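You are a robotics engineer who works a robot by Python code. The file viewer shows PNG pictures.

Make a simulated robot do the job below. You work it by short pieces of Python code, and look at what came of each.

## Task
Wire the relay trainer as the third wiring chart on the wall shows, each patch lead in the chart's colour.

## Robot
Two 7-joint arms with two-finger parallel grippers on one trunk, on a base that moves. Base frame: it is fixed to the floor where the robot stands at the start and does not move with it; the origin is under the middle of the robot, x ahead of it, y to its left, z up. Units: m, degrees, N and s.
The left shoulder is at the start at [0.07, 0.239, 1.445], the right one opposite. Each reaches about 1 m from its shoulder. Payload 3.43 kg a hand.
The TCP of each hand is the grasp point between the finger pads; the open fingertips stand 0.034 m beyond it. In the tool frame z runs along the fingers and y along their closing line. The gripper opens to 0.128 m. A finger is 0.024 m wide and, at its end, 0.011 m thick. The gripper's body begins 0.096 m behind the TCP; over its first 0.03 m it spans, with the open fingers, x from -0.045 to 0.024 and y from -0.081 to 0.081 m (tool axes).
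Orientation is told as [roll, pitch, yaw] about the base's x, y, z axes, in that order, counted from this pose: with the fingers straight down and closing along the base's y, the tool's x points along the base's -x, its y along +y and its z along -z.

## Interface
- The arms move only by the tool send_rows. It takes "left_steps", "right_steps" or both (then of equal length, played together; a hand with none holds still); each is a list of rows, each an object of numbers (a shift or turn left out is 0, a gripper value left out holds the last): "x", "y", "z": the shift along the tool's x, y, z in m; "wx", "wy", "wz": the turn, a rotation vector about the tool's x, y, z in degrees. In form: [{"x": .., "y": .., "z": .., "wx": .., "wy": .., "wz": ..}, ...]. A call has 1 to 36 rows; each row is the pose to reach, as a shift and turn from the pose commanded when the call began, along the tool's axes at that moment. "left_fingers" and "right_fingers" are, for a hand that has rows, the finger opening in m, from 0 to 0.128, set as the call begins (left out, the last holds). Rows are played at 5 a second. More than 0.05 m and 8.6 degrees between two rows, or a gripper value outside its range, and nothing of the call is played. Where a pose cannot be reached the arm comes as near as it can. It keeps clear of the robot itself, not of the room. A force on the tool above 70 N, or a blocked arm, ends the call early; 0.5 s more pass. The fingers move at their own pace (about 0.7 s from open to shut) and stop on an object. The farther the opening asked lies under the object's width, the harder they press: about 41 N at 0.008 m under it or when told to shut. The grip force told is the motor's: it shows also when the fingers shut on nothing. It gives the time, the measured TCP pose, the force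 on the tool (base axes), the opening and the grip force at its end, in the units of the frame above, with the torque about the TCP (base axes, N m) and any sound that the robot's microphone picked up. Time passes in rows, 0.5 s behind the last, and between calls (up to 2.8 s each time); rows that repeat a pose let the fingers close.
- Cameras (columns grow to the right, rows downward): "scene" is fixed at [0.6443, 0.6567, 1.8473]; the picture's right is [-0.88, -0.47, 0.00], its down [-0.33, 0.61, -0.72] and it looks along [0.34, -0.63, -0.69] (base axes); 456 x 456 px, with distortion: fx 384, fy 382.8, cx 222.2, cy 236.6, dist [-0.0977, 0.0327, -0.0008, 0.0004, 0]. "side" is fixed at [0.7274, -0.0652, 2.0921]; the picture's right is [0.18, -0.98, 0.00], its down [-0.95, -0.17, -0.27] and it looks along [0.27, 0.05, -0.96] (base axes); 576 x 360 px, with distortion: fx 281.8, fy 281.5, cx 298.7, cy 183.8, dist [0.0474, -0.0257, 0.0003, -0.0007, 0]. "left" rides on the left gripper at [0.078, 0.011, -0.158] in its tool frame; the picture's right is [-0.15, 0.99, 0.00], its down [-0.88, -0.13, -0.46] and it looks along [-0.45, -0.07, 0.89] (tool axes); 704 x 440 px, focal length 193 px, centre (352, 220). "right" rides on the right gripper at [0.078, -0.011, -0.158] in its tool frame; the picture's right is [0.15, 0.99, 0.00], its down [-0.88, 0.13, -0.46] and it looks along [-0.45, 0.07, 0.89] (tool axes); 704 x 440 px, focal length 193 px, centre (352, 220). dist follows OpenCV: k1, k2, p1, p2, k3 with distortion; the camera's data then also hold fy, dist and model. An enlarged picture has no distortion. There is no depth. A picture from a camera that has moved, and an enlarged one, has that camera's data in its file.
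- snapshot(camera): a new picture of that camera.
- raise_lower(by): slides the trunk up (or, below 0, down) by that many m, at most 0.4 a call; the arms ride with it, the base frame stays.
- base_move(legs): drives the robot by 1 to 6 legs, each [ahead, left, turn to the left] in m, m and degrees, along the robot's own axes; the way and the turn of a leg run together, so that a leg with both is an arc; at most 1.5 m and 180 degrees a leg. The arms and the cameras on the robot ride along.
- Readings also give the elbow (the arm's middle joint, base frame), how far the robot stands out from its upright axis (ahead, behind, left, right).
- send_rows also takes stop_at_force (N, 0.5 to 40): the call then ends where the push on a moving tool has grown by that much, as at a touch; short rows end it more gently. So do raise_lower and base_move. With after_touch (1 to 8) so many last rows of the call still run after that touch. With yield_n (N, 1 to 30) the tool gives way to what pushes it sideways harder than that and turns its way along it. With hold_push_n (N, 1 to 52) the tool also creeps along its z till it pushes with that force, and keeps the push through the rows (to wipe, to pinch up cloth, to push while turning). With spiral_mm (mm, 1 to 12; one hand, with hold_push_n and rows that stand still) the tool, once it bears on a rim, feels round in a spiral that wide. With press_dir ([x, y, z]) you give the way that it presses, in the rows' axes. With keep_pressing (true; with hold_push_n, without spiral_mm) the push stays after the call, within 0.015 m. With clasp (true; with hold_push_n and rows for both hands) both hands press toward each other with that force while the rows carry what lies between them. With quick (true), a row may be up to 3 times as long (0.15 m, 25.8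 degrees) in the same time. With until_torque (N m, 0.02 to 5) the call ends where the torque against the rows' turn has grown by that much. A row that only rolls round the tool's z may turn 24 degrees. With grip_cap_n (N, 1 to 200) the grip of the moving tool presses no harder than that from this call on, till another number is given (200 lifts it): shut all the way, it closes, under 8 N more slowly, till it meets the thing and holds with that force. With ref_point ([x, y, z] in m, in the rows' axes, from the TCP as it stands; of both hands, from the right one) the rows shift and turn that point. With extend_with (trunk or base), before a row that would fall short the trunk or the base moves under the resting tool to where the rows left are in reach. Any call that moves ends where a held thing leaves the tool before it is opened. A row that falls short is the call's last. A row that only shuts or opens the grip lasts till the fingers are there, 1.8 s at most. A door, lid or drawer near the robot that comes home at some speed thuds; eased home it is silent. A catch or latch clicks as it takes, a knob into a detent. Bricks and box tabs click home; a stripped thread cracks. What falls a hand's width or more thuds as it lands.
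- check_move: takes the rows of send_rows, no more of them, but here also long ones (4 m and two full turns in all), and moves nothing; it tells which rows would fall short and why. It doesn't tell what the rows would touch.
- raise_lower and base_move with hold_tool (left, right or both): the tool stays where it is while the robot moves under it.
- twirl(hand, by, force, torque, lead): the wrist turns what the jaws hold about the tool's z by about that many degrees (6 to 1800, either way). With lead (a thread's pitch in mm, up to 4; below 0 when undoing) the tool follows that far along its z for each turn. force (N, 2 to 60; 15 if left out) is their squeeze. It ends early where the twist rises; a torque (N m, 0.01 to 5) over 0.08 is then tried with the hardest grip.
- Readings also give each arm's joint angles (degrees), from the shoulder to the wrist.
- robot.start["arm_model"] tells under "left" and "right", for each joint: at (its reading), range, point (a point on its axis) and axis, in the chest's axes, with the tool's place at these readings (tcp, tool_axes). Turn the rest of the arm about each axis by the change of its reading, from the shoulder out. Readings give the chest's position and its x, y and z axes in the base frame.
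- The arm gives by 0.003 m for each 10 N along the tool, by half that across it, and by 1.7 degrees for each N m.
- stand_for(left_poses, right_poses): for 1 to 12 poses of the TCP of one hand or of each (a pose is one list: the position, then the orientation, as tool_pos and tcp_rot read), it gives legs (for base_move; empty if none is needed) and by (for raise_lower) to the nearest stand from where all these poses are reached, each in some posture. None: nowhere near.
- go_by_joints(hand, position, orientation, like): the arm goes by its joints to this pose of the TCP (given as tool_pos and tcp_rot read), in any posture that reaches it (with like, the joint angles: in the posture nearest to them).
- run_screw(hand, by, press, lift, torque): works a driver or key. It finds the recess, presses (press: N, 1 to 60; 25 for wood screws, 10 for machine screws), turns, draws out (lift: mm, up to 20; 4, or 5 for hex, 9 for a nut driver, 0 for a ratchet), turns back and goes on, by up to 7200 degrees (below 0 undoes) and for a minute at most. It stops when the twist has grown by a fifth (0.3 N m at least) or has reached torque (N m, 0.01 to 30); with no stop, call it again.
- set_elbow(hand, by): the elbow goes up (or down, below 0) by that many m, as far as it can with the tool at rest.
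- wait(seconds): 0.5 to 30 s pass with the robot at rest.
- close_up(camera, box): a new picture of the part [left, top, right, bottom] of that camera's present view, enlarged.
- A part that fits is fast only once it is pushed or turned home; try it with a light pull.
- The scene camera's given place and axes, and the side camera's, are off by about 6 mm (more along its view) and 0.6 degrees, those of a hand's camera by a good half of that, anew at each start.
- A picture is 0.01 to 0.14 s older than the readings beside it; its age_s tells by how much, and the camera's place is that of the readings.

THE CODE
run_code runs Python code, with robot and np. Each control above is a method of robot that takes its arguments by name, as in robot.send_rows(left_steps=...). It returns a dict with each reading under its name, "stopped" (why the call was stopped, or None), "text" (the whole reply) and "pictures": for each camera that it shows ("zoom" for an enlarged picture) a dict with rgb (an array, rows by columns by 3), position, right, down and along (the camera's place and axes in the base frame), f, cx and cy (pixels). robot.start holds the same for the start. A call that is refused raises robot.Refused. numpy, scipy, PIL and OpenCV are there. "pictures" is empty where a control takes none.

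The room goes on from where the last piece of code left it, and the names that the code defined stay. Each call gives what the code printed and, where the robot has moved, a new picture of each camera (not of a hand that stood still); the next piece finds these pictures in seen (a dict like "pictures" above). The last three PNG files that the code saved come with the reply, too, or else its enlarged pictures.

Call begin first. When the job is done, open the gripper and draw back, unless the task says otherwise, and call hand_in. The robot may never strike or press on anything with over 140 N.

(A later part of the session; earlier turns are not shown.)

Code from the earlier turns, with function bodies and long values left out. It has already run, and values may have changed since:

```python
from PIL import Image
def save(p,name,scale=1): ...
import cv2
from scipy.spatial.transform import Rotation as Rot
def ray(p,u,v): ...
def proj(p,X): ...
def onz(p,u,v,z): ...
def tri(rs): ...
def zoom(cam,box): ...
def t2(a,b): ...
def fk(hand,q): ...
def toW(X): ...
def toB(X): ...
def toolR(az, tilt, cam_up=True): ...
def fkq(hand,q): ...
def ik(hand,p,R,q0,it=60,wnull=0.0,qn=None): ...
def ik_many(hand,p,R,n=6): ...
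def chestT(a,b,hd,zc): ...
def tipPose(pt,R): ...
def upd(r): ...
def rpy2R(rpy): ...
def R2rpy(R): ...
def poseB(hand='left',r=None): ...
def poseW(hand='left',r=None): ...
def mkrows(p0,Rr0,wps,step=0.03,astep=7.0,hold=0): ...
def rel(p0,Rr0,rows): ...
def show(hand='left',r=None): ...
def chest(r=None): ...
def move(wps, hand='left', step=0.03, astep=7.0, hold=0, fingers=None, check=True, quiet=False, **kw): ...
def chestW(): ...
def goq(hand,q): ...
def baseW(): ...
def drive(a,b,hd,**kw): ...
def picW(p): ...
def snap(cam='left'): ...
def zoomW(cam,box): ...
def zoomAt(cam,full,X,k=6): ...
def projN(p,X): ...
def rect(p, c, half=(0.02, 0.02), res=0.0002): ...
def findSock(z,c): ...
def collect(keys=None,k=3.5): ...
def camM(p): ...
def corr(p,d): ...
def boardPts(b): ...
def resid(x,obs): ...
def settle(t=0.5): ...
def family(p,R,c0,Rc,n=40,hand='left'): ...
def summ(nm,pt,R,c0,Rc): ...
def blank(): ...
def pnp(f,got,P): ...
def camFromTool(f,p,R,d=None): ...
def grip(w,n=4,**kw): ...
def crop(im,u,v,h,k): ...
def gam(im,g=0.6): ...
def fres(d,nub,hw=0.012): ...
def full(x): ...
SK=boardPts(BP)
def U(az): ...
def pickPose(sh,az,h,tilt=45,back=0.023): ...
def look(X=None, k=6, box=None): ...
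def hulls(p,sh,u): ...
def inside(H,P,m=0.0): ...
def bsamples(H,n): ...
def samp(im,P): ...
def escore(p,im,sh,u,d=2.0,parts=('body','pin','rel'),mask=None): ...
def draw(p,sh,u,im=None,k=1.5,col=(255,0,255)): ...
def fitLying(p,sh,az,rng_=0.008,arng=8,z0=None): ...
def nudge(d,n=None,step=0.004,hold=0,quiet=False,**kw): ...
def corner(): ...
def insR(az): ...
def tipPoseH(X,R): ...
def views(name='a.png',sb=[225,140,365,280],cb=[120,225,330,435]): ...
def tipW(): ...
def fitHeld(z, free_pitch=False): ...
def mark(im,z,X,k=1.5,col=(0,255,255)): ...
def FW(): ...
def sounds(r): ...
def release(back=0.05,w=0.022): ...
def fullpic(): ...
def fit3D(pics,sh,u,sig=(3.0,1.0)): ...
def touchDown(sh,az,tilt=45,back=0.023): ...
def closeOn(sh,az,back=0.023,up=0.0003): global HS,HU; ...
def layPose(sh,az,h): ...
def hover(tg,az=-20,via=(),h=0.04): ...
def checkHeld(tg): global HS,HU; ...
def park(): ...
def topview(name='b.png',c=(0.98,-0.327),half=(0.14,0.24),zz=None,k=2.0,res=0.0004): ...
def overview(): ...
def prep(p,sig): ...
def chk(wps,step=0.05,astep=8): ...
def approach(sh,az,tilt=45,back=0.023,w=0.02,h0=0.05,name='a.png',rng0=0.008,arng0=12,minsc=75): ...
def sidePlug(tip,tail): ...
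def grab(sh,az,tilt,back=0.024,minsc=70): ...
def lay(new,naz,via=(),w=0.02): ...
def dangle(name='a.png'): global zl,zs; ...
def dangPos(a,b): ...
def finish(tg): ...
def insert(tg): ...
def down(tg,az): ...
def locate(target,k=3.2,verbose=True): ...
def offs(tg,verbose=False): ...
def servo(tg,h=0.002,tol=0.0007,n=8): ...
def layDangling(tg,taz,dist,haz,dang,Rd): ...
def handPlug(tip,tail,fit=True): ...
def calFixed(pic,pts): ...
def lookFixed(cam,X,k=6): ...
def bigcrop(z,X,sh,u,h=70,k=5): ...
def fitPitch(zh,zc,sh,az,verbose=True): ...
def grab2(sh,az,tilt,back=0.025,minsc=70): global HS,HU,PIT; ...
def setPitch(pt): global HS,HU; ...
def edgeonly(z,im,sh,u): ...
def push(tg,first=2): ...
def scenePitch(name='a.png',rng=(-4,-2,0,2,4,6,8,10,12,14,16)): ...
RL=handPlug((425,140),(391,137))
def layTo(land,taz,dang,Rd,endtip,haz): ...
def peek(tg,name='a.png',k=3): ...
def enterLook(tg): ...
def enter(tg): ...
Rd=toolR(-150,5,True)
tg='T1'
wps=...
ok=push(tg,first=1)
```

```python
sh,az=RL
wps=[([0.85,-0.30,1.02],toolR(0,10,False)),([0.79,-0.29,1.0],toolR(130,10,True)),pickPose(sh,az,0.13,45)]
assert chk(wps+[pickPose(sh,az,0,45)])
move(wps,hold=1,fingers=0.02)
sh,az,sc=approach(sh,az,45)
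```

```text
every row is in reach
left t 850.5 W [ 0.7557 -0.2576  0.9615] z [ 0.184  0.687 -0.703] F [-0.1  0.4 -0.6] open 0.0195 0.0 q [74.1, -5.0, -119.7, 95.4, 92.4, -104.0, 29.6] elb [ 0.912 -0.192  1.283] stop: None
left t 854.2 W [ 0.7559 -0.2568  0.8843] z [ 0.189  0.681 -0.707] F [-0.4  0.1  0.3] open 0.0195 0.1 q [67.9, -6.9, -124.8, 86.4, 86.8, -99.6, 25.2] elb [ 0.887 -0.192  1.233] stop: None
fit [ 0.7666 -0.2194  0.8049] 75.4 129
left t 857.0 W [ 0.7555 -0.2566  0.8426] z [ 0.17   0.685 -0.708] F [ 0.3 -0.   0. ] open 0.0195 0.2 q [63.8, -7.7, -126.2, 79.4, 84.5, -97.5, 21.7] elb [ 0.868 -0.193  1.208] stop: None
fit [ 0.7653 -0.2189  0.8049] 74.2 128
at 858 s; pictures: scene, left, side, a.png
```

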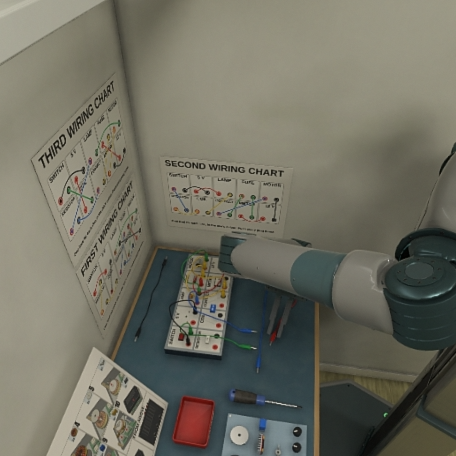

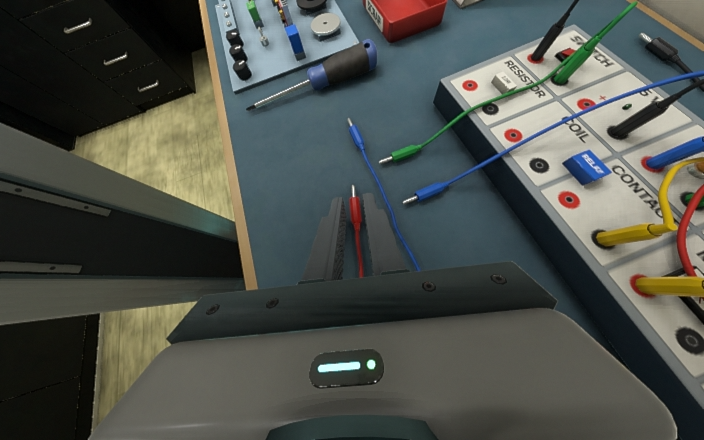

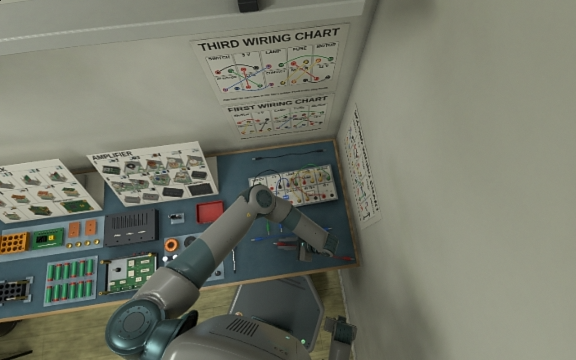

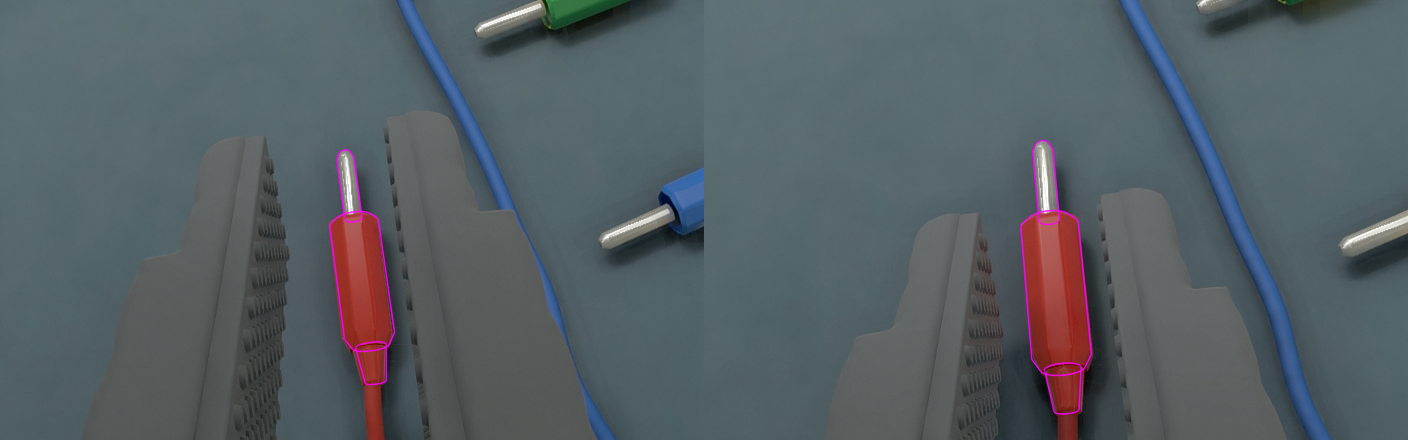

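```python
sh,az=grab(sh,az,45)
nudge([-0.001,-0.006,0.04],step=0.01)
wps=[tipPoseH([0.75,-0.265,0.95],toolR(108,28,True)),tipPoseH([0.735,-0.34,1.03],toolR(135,15,True)),tipPoseH([0.715,-0.40,1.09],toolR(168,8,True)),tipPoseH([0.715,-0.37,1.115],toolR(-170,6,True)),tipPoseH([0.72,-0.27,1.10],Rd)]
if chk(wps):
    move(wps,step=0.018,astep=6,hold=1); settle(2)
    X=tipW()+[0.08,0.03,-0.2]
    zc=lookFixed('scene',X,6); zl=look(X,5)
    Image.fromarray(np.hstack([cv2.resize(gam(zc['rgb'],0.7),(700,700)),cv2.resize(gam(zl['rgb'],0.6),(1120,700))[:,200:900]])).save('a.png'); print(tipW())
```

```text
touch True corner h mm -0.1 behind 23.3 side 0.5 az 74.1 sc 127
closed 0.0094 40.7 HS [0.0083 0.     0.0485] HU [0.7034 0.     0.7108]
left t 864.7 W [ 0.7536 -0.2646  0.8737] z [ 0.192  0.68  -0.707] F [-0.2  0.6  0.2] open 0.0094 41.0 q [66.1, -7.7, -124.2, 83.5, 85.2, -100.3, 23.7] elb [ 0.877 -0.194  1.223] stop: None
every row is in reach
left t 871.6 W [ 0.7447 -0.2551  1.1568] z [-0.071 -0.038 -0.997] F [-0.2  0.5 -0.7] open 0.0094 40.9 q [91.3, 22.7, -94.7, 137.8, 88.3, -81.7, 172.6] elb [ 1.008 -0.017  1.419] stop: None
[ 0.7228 -0.2672  1.0982]
at 874 s; pictures: scene, left, side, a.png
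```

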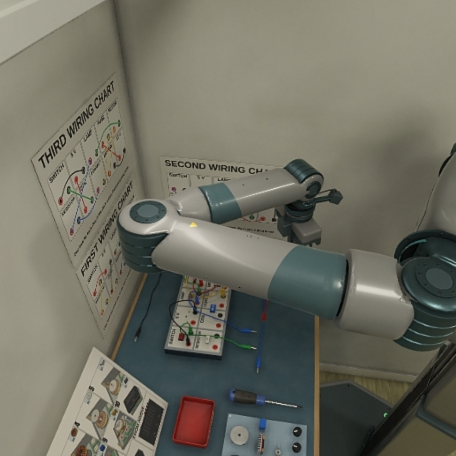

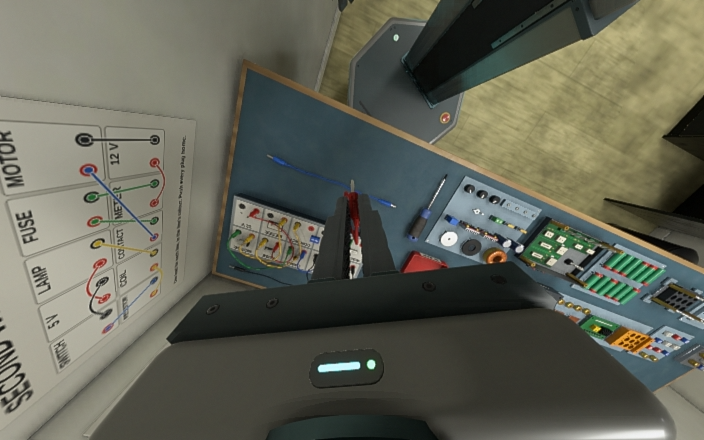

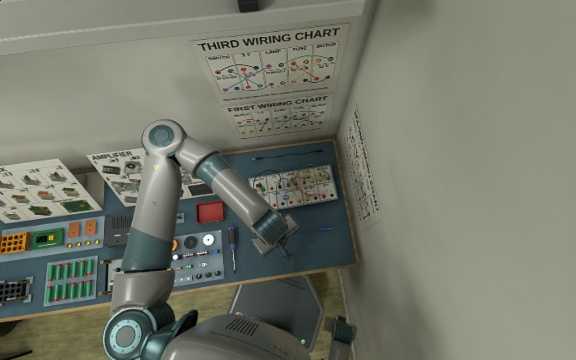

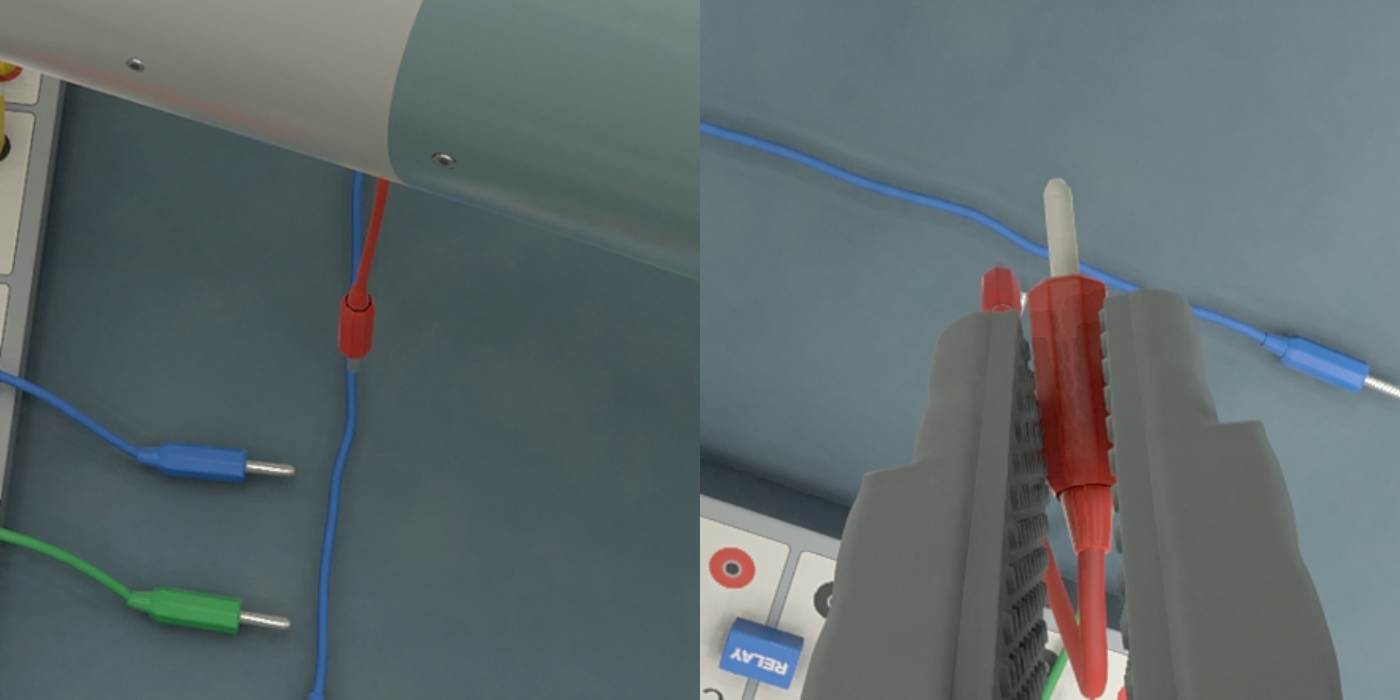

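```python
X=onz(zc,352*456/700,374*456/700,tipW()[2]-0.24); print(X,X-tipW()); dang=X-tipW(); dang[2]=-0.24
print(onz(zl,314,163,tipW()[2]-0.222)-tipW())
tg='T2'
layTo([0.812,-0.212],175,dang,Rd,[0.975,-0.232,0.90],18)
views('b.png'); peek(tg)
```

```text
[ 0.7994 -0.2537  0.8582] [ 0.0766  0.0135 -0.24  ]
[ 0.0671  0.0057 -0.222 ]
land [ 0.812  -0.212   0.7996] [ 0.7354 -0.2255  1.0396]
every row is in reach
left t 877.8 W [ 0.7549 -0.2137  1.1195] z [-0.08  -0.05  -0.996] F [-0.1  0.8 -0.6] open 0.0094 41.4 q [86.7, 29.6, -98.7, 142.3, 80.7, -80.7, 171.2] elb [1.012 0.039 1.382] stop: None
left t 885.0 W [ 0.9484 -0.2431  0.9569] z [ 0.671  0.218 -0.708] F [ 0.3 -0.   0.3] open 0.0094 40.9 q [79.3, 11.5, -127.4, 110.5, 45.9, -100.3, 159.4] elb [ 0.98  -0.086  1.315] stop: None
at 885 s; pictures: scene, left, side, b.png, a.png
```

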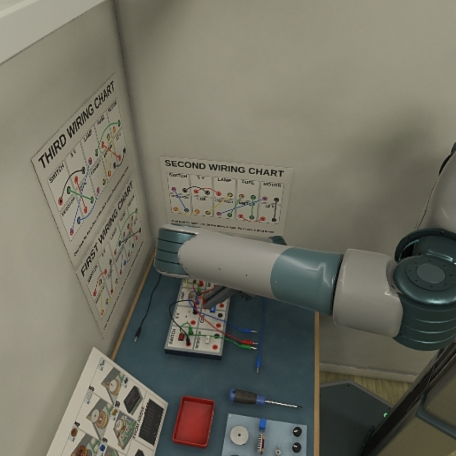

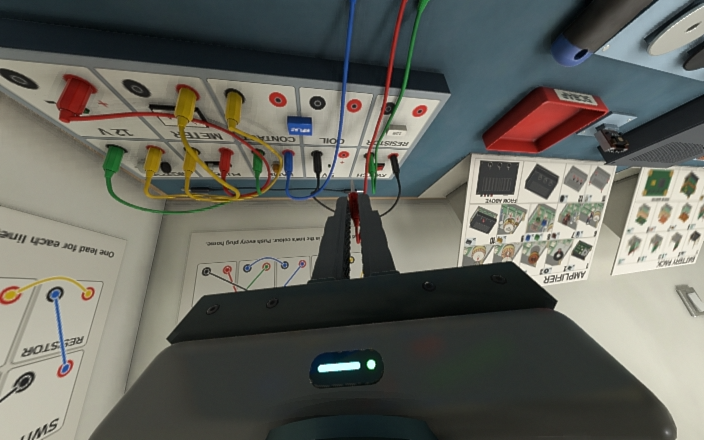

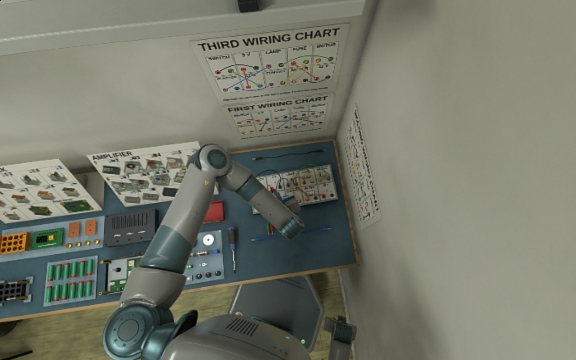

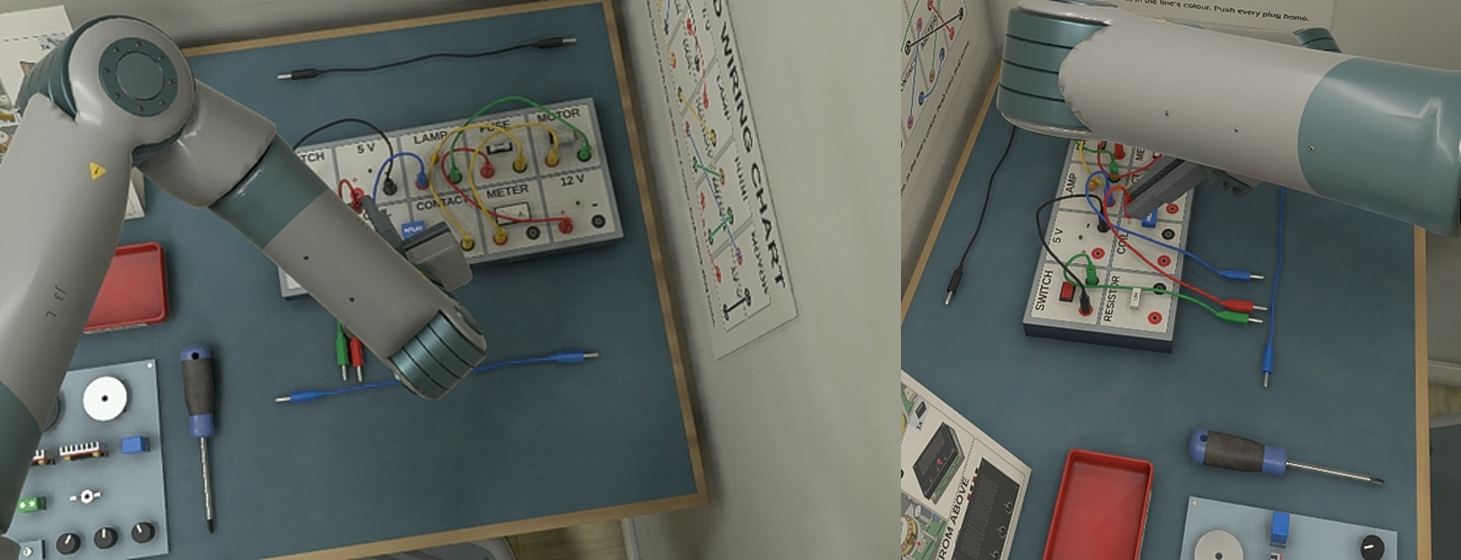

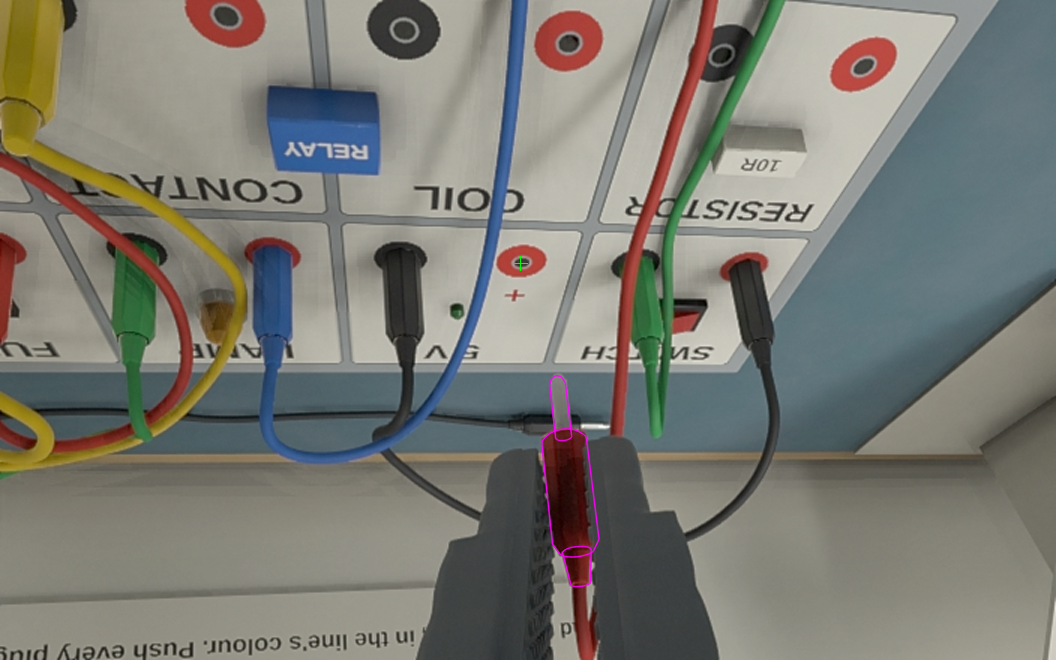

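```python
Ri=insR(18); rv=Rot.from_matrix(Rd.T@Ri).as_rotvec(); Rm=Rd@Rot.from_rotvec(rv*0.3).as_matrix(); Rm2=Rd@Rot.from_rotvec(rv*0.7).as_matrix()
wps=[tipPoseH([0.93,-0.235,0.93],Rm2),tipPoseH([0.845,-0.24,0.985],Rm),tipPoseH([0.77,-0.245,1.03],Rd),tipPoseH([0.737,-0.25,1.062],Rd)]
if chk(wps):
    move(wps,step=0.012,astep=5,hold=1); settle(3)
    X=tipW()+[0.08,0.03,-0.2]
    zc=lookFixed('scene',X,6); zl=look(X,5)
    Image.fromarray(np.hstack([cv2.resize(gam(zc['rgb'],0.7),(700,700)),cv2.resize(gam(zl['rgb'],0.6),(1120,700))[:,200:900]])).save('a.png'); print(tipW())
```

```text
every row is in reach
left t 890.6 W [ 0.7625 -0.237   1.1204] z [-0.081 -0.047 -0.996] F [ 0.3 -0.  -0.3] open 0.0094 41.5 q [86.0, 27.5, -97.6, 138.1, 81.5, -81.1, 169.0] elb [1.01  0.019 1.382] stop: None
[ 0.7403 -0.2501  1.0617]
at 894 s; pictures: scene, left, side, a.png
```

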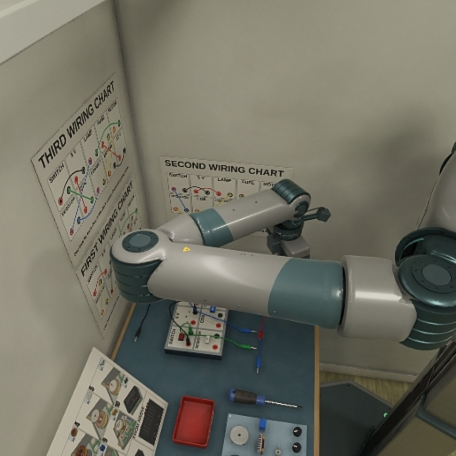

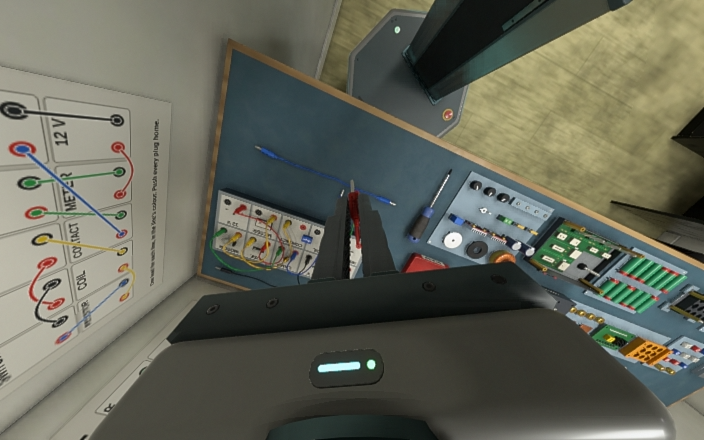

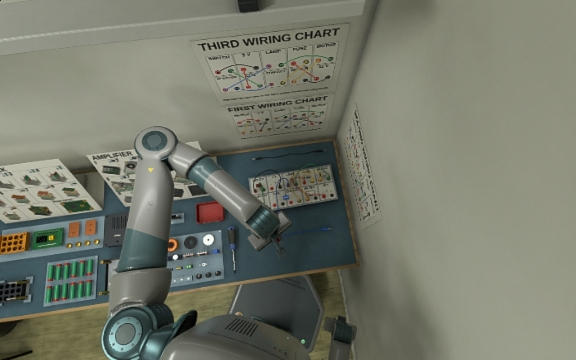

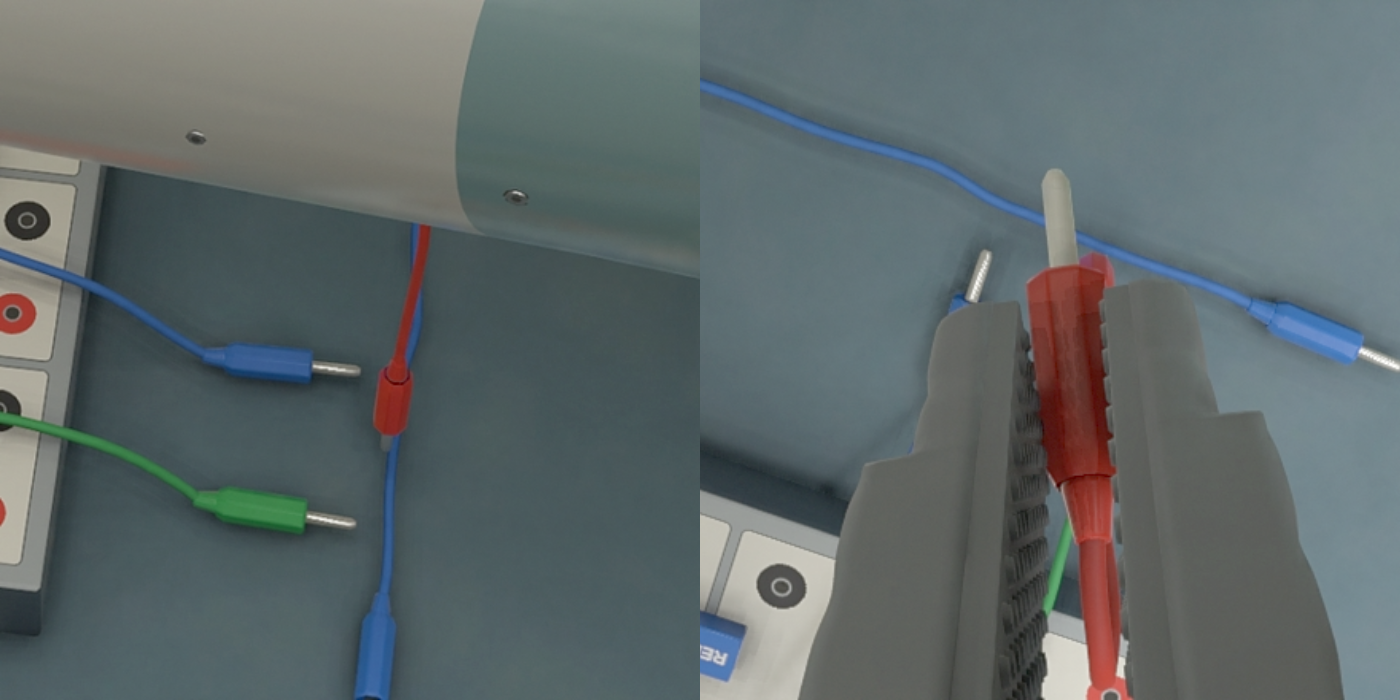

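```python
def track(col,n=8,dt=0.5):
    out=[]
    for i in range(n):
        settle(dt+0.07*i); zc=lookFixed('scene',tipW()+[0.07,0.03,-0.215],6); im=zc['rgb'].astype(float)
        R_,G_,B_=im[...,0],im[...,1],im[...,2]
        m={'red':(R_>1.7*G_)&(R_>50),'blue':(B_>1.7*R_)&(B_>1.3*G_),'green':(G_>1.5*R_)&(G_>1.3*B_)}[col].astype(np.uint8)
        m=cv2.morphologyEx(m,cv2.MORPH_OPEN,np.ones((13,13),np.uint8)); n_,lab,st,cen=cv2.connectedComponentsWithStats(m)
        if n_<2: continue
        j=1+np.argmin(np.linalg.norm(cen[1:]-228,axis=1)); X=onz(zc,*cen[j],tipW()[2]-0.208); out.append(X-tipW())
    out=np.array(out); print(out[:,:2].round(3).tolist()); return out.mean(0)
d_=track('red'); print(d_)
```

```text
[[0.064, 0.042], [0.064, 0.042], [0.064, 0.042], [0.064, 0.042], [0.064, 0.042], [0.064, 0.042], [0.064, 0.042], [0.064, 0.042]]
[ 0.0636  0.0423 -0.208 ]
at 900 s; pictures: scene, side, 1369_zoom.png, 1371_zoom.png, 1373_zoom.png
```

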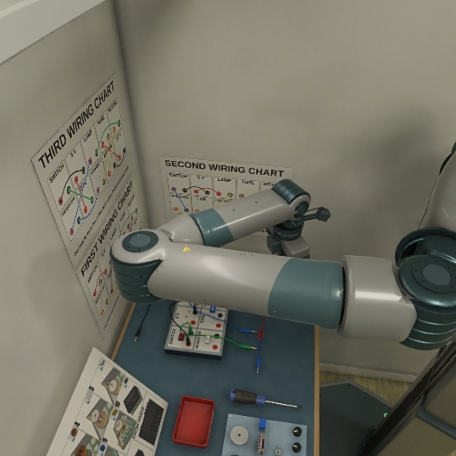

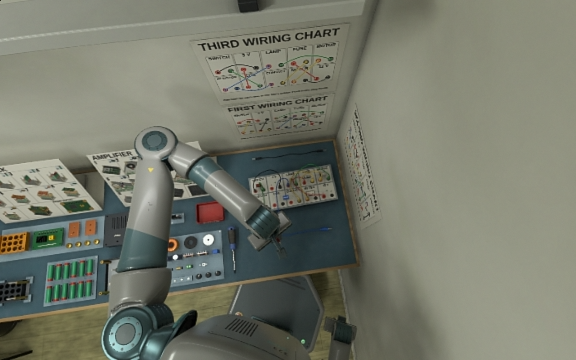

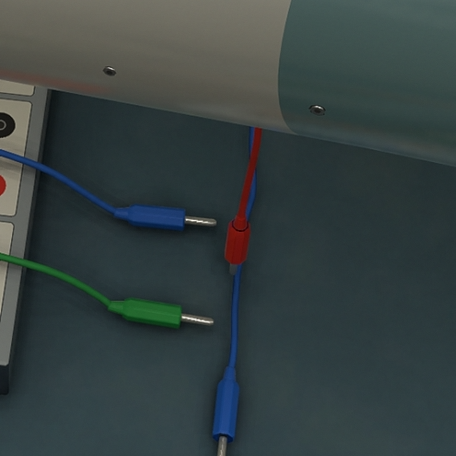

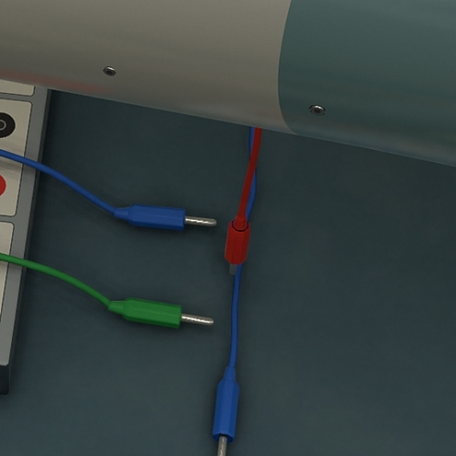

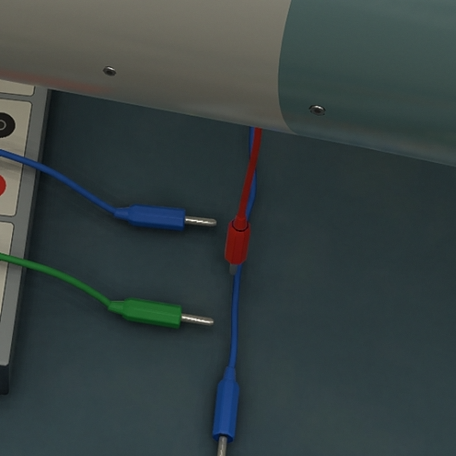

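```python
dang=np.array([0.069,0.038,-0.24])
layTo([0.812,-0.215],178,dang,Rd,[0.975,-0.232,0.90],18)
views('b.png'); peek(tg)
```

```text
land [ 0.812  -0.215   0.7996] [ 0.743  -0.253   1.0396]
every row is in reach
left t 900.4 W [ 0.7633 -0.241   1.1189] z [-0.077 -0.045 -0.996] F [-0.5  0.8 -0.5] open 0.0094 41.5 q [86.0, 27.1, -97.7, 137.4, 81.3, -81.3, 168.9] elb [1.012 0.018 1.383] stop: None
left t 907.3 W [ 0.9487 -0.2415  0.9577] z [ 0.675  0.219 -0.705] F [-0.4  0.1 -0.3] open 0.0094 40.7 q [79.9, 11.6, -127.8, 111.2, 46.1, -100.4, 159.9] elb [ 0.978 -0.085  1.316] stop: None
at 908 s; pictures: scene, left, side, b.png, a.png
```

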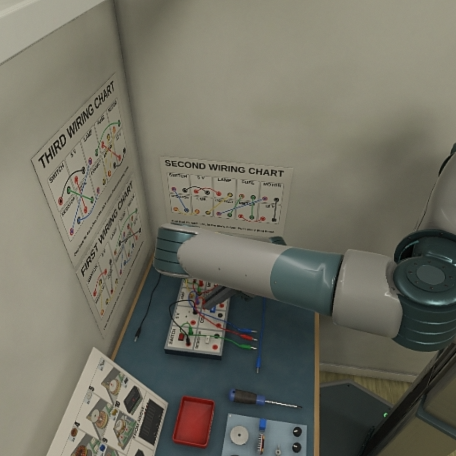

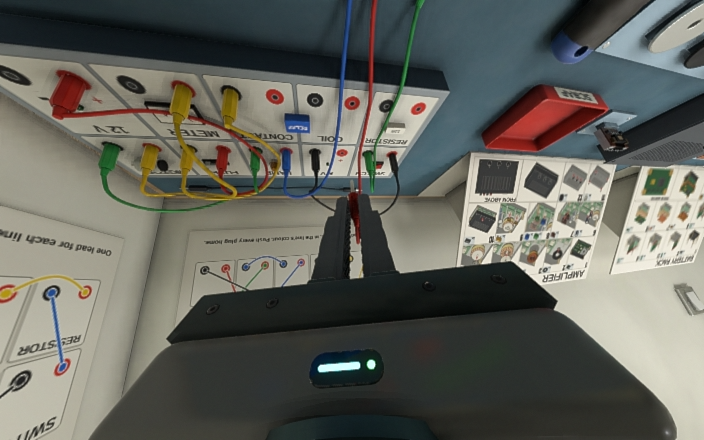

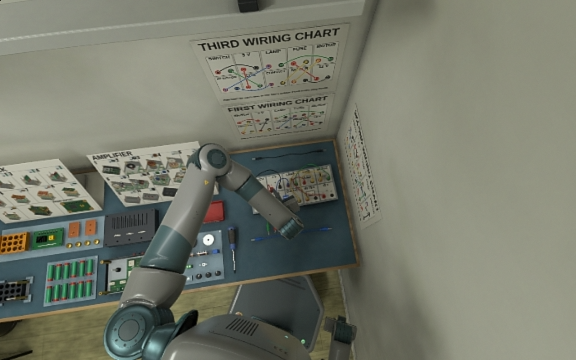

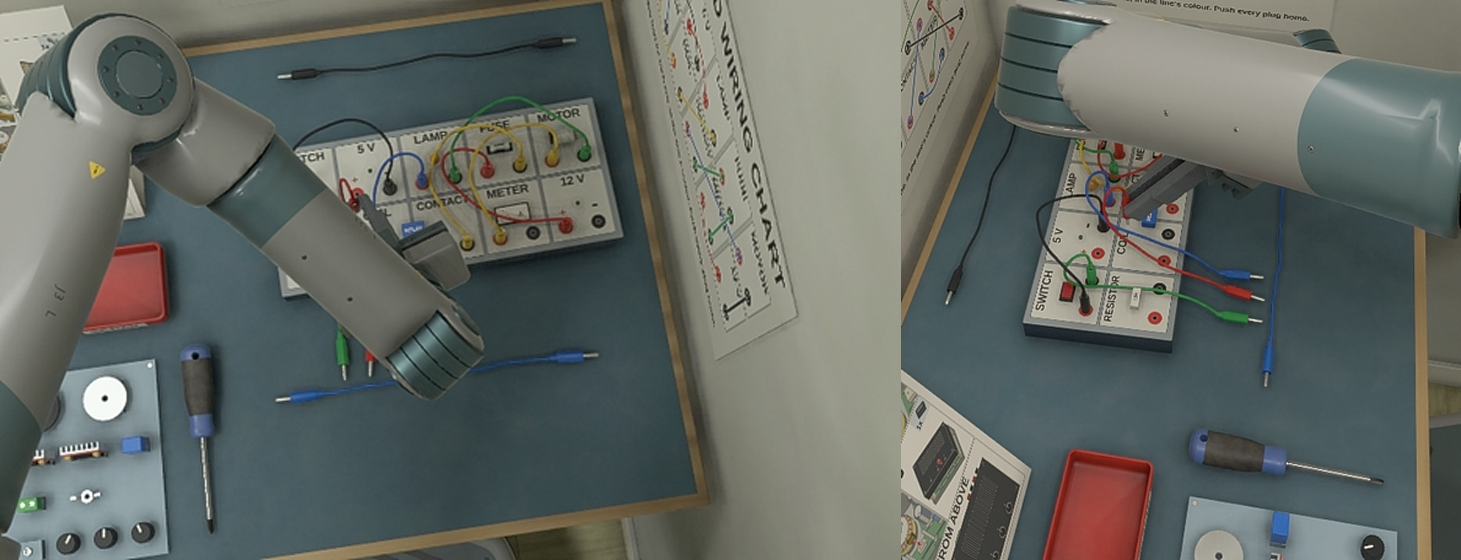

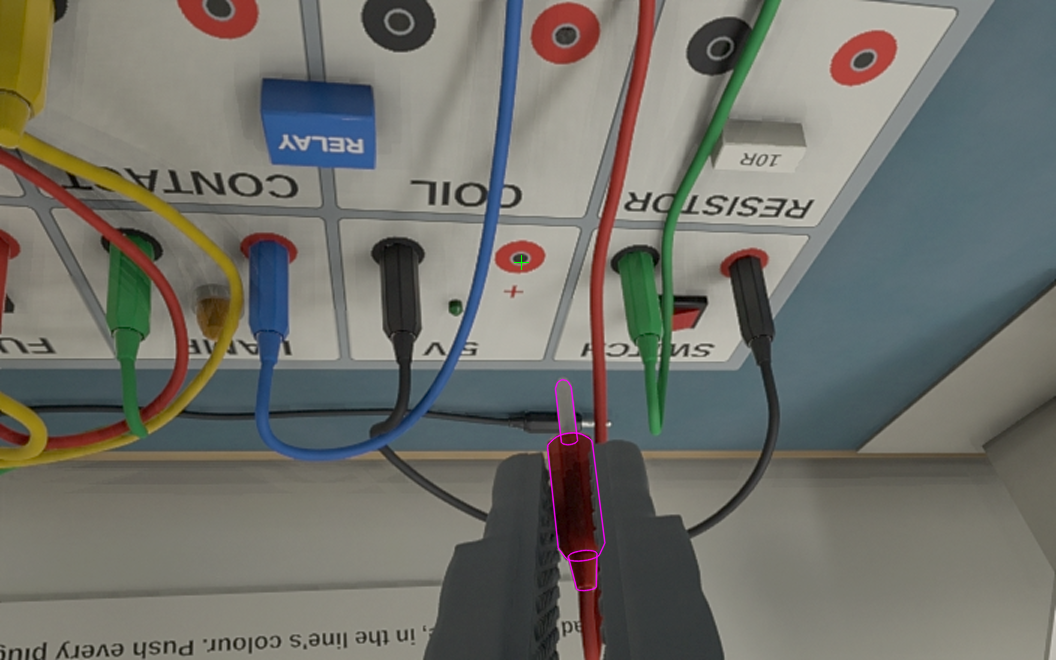

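```python
ZT=SK[tg][2]
r=move([tipPoseH([0.988,-0.231,ZT+0.03],insR(20)),tipPoseH([0.992,-0.231,ZT+0.010],insR(20))],step=0.005,astep=3,stop_at_force=4); settle()
peek(tg,'b.png',4)
if not r['stopped']:
    r=move([tipPoseH(SK[tg]+[0,0,0.007],insR(20))],step=0.004,astep=3,stop_at_force=4); settle()
    checkHeld(tg)
```

```text
left t 910.9 W [ 0.9661 -0.2395  0.9029] z [ 0.661  0.237 -0.712] F [-0.2  0.5 -0.5] open 0.0094 41.0 q [70.9, 14.0, -123.8, 101.9, 38.6, -98.8, 154.0] elb [ 0.967 -0.061  1.256] stop: None
left t 913.1 W [ 0.9872 -0.2392  0.8979] z [ 0.658  0.242 -0.713] F [ 0.2 -0.5 -0.3] open 0.0094 40.5 q [71.1, 15.0, -123.3, 99.1, 38.3, -96.3, 151.6] elb [ 0.972 -0.057  1.263] stop: None
held fit [ 0.58 -0.02  0.27] 26.0 opening 0.0094
rings ['B2', 'B3', 'B0'] rms px 0.02 tip err mm [ 1.37 -1.    0.93]
tip - socket [-0.64  0.3   6.34]
at 914 s; pictures: scene, left, side, b.png, a.png
```

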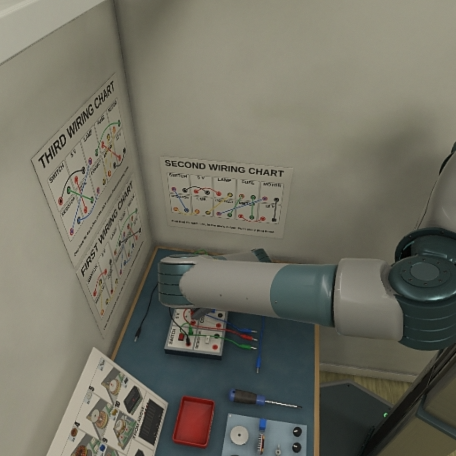

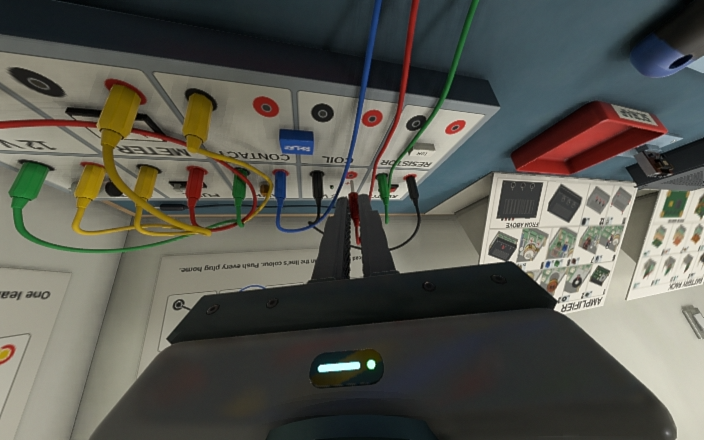

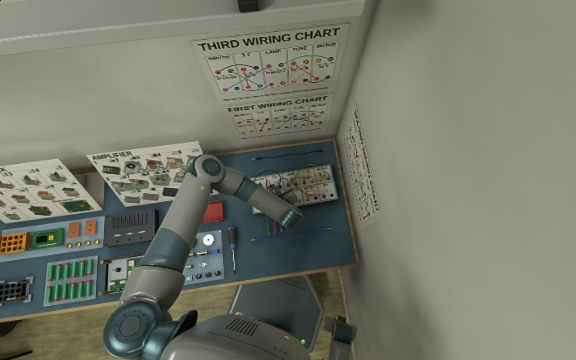

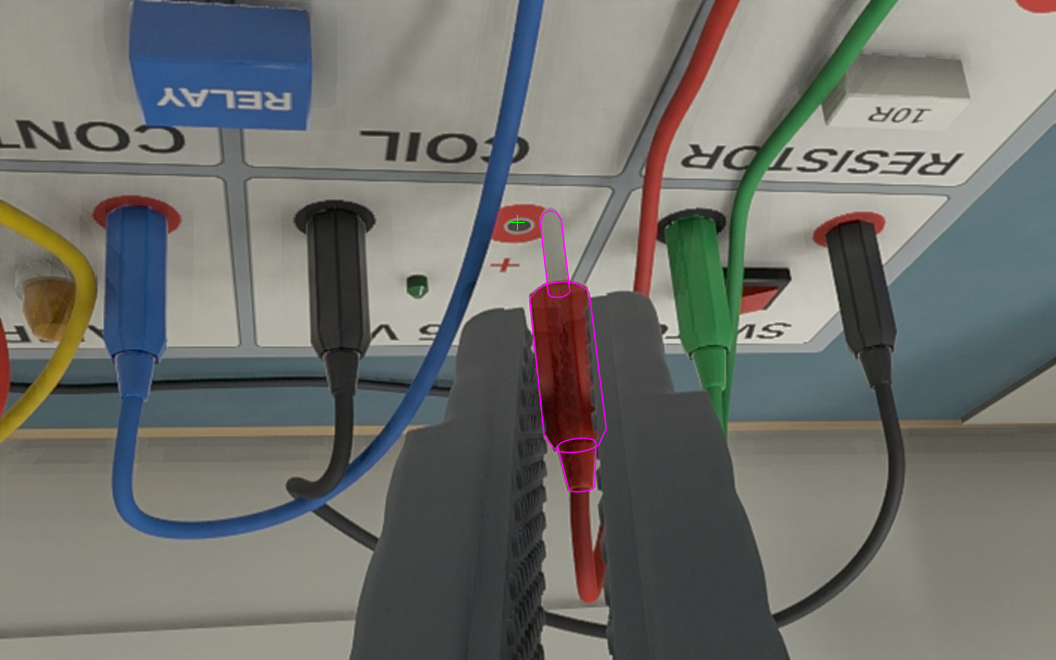

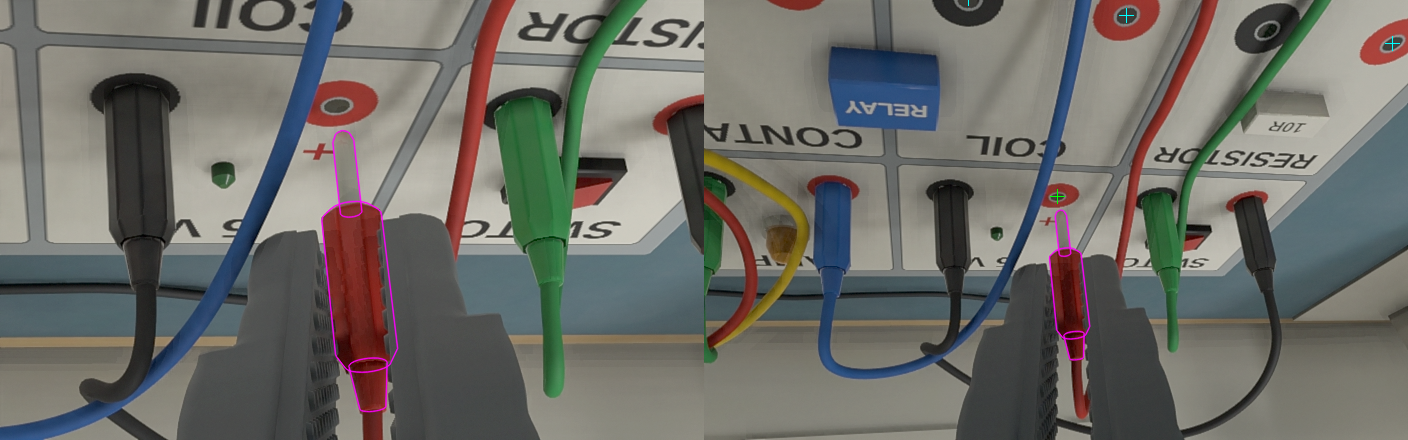

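```python
e=enterLook(tg)
```

```text
servo [(-0.7, 0.3, 6.4), (0.3, -0.1, 1.9)]
entered [ 0.44  0.16 -5.56] [-0.9 -0.   2.9] 
[  0.7211   0.5496 -10.9183] [-0.6913  0.4496  4.2   ]
at 918 s; pictures: scene, left, side, a.png
```

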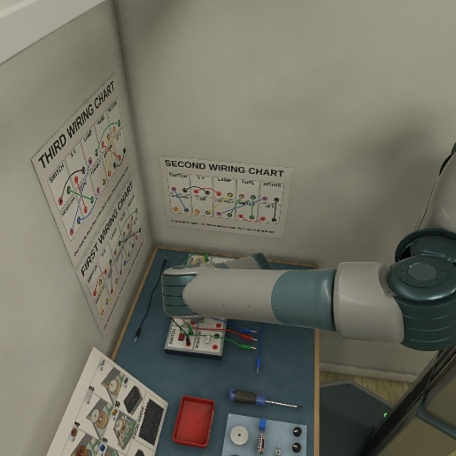

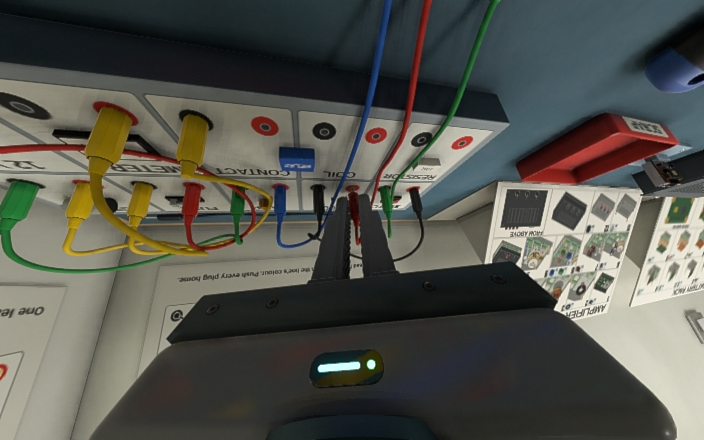

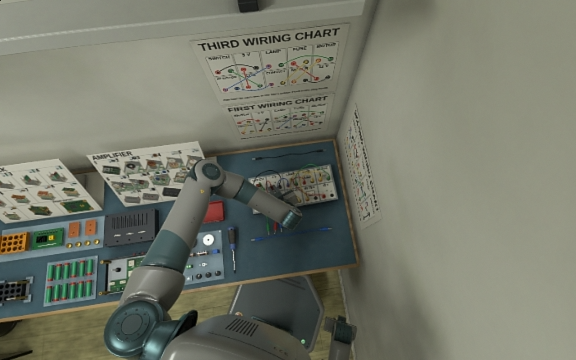

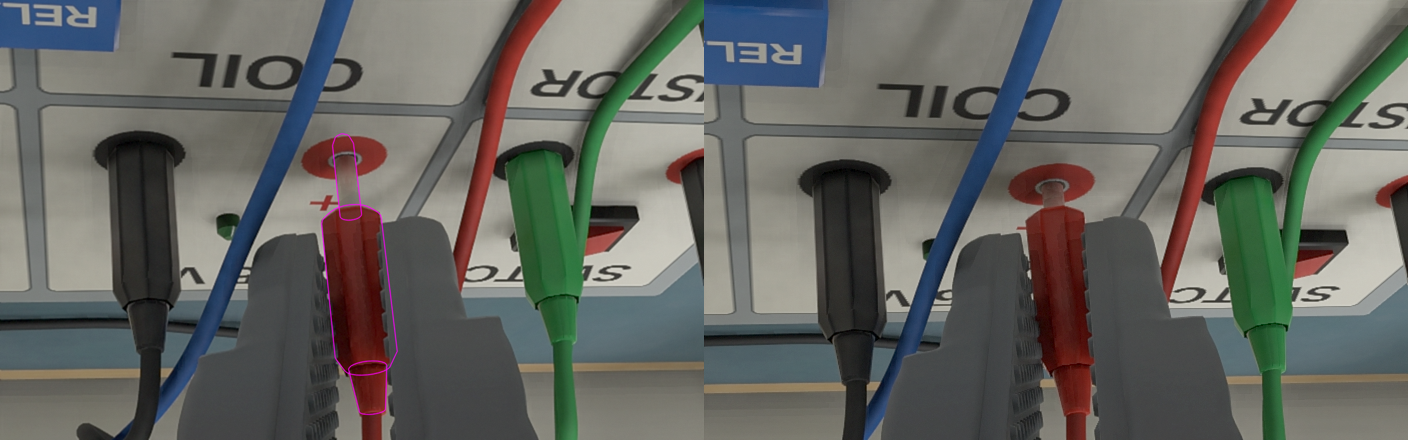

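```python
ok=push(tg,first=1); print(ok)
if ok:
    finish(tg)
    p,R=poseW(); move([(p+[-0.01,-0.01,0.05],R),([0.91,-0.27,1.02],toolR(5,20,False)),([0.92,-0.25,1.02],toolR(0,0,False))],step=0.015,hold=1); settle()
    views('b.png'); z=look([0.92,-0.24,0.82],2.0); Image.fromarray(gam(z['rgb'],0.8)[::-1,::-1]).resize((1056,660)).save('c.png')
```

```text
push [(-12.5, 7.3, 1.3), (-13.4, 11.3, 2.5), (-16.0, 8.0, 2.4), (-17.7, 9.0, 2.5, 'heard: snap'), (-17.7, 14.9, 3.9)]
True
left t 927.3 W [ 0.9559 -0.2522  0.9137] z [ 0.661  0.244 -0.71 ] F [-1.4 -0.4  0.2] open 0.0214 0.1 q [68.8, 13.9, -118.8, 102.2, 37.6, -103.4, 151.4] elb [ 0.962 -0.06   1.245] stop: None
left t 930.3 W [ 0.9213 -0.2496  1.0208] z [-0.005 -0.003 -1.   ] F [ 0.2 -0.3 -0.3] open 0.0214 0.1 q [79.2, 33.6, -101.0, 113.8, 74.7, -78.2, 110.4] elb [1.007 0.07  1.332] stop: None
at 931 s; pictures: scene, left, side, a.png, b.png, c.png
```

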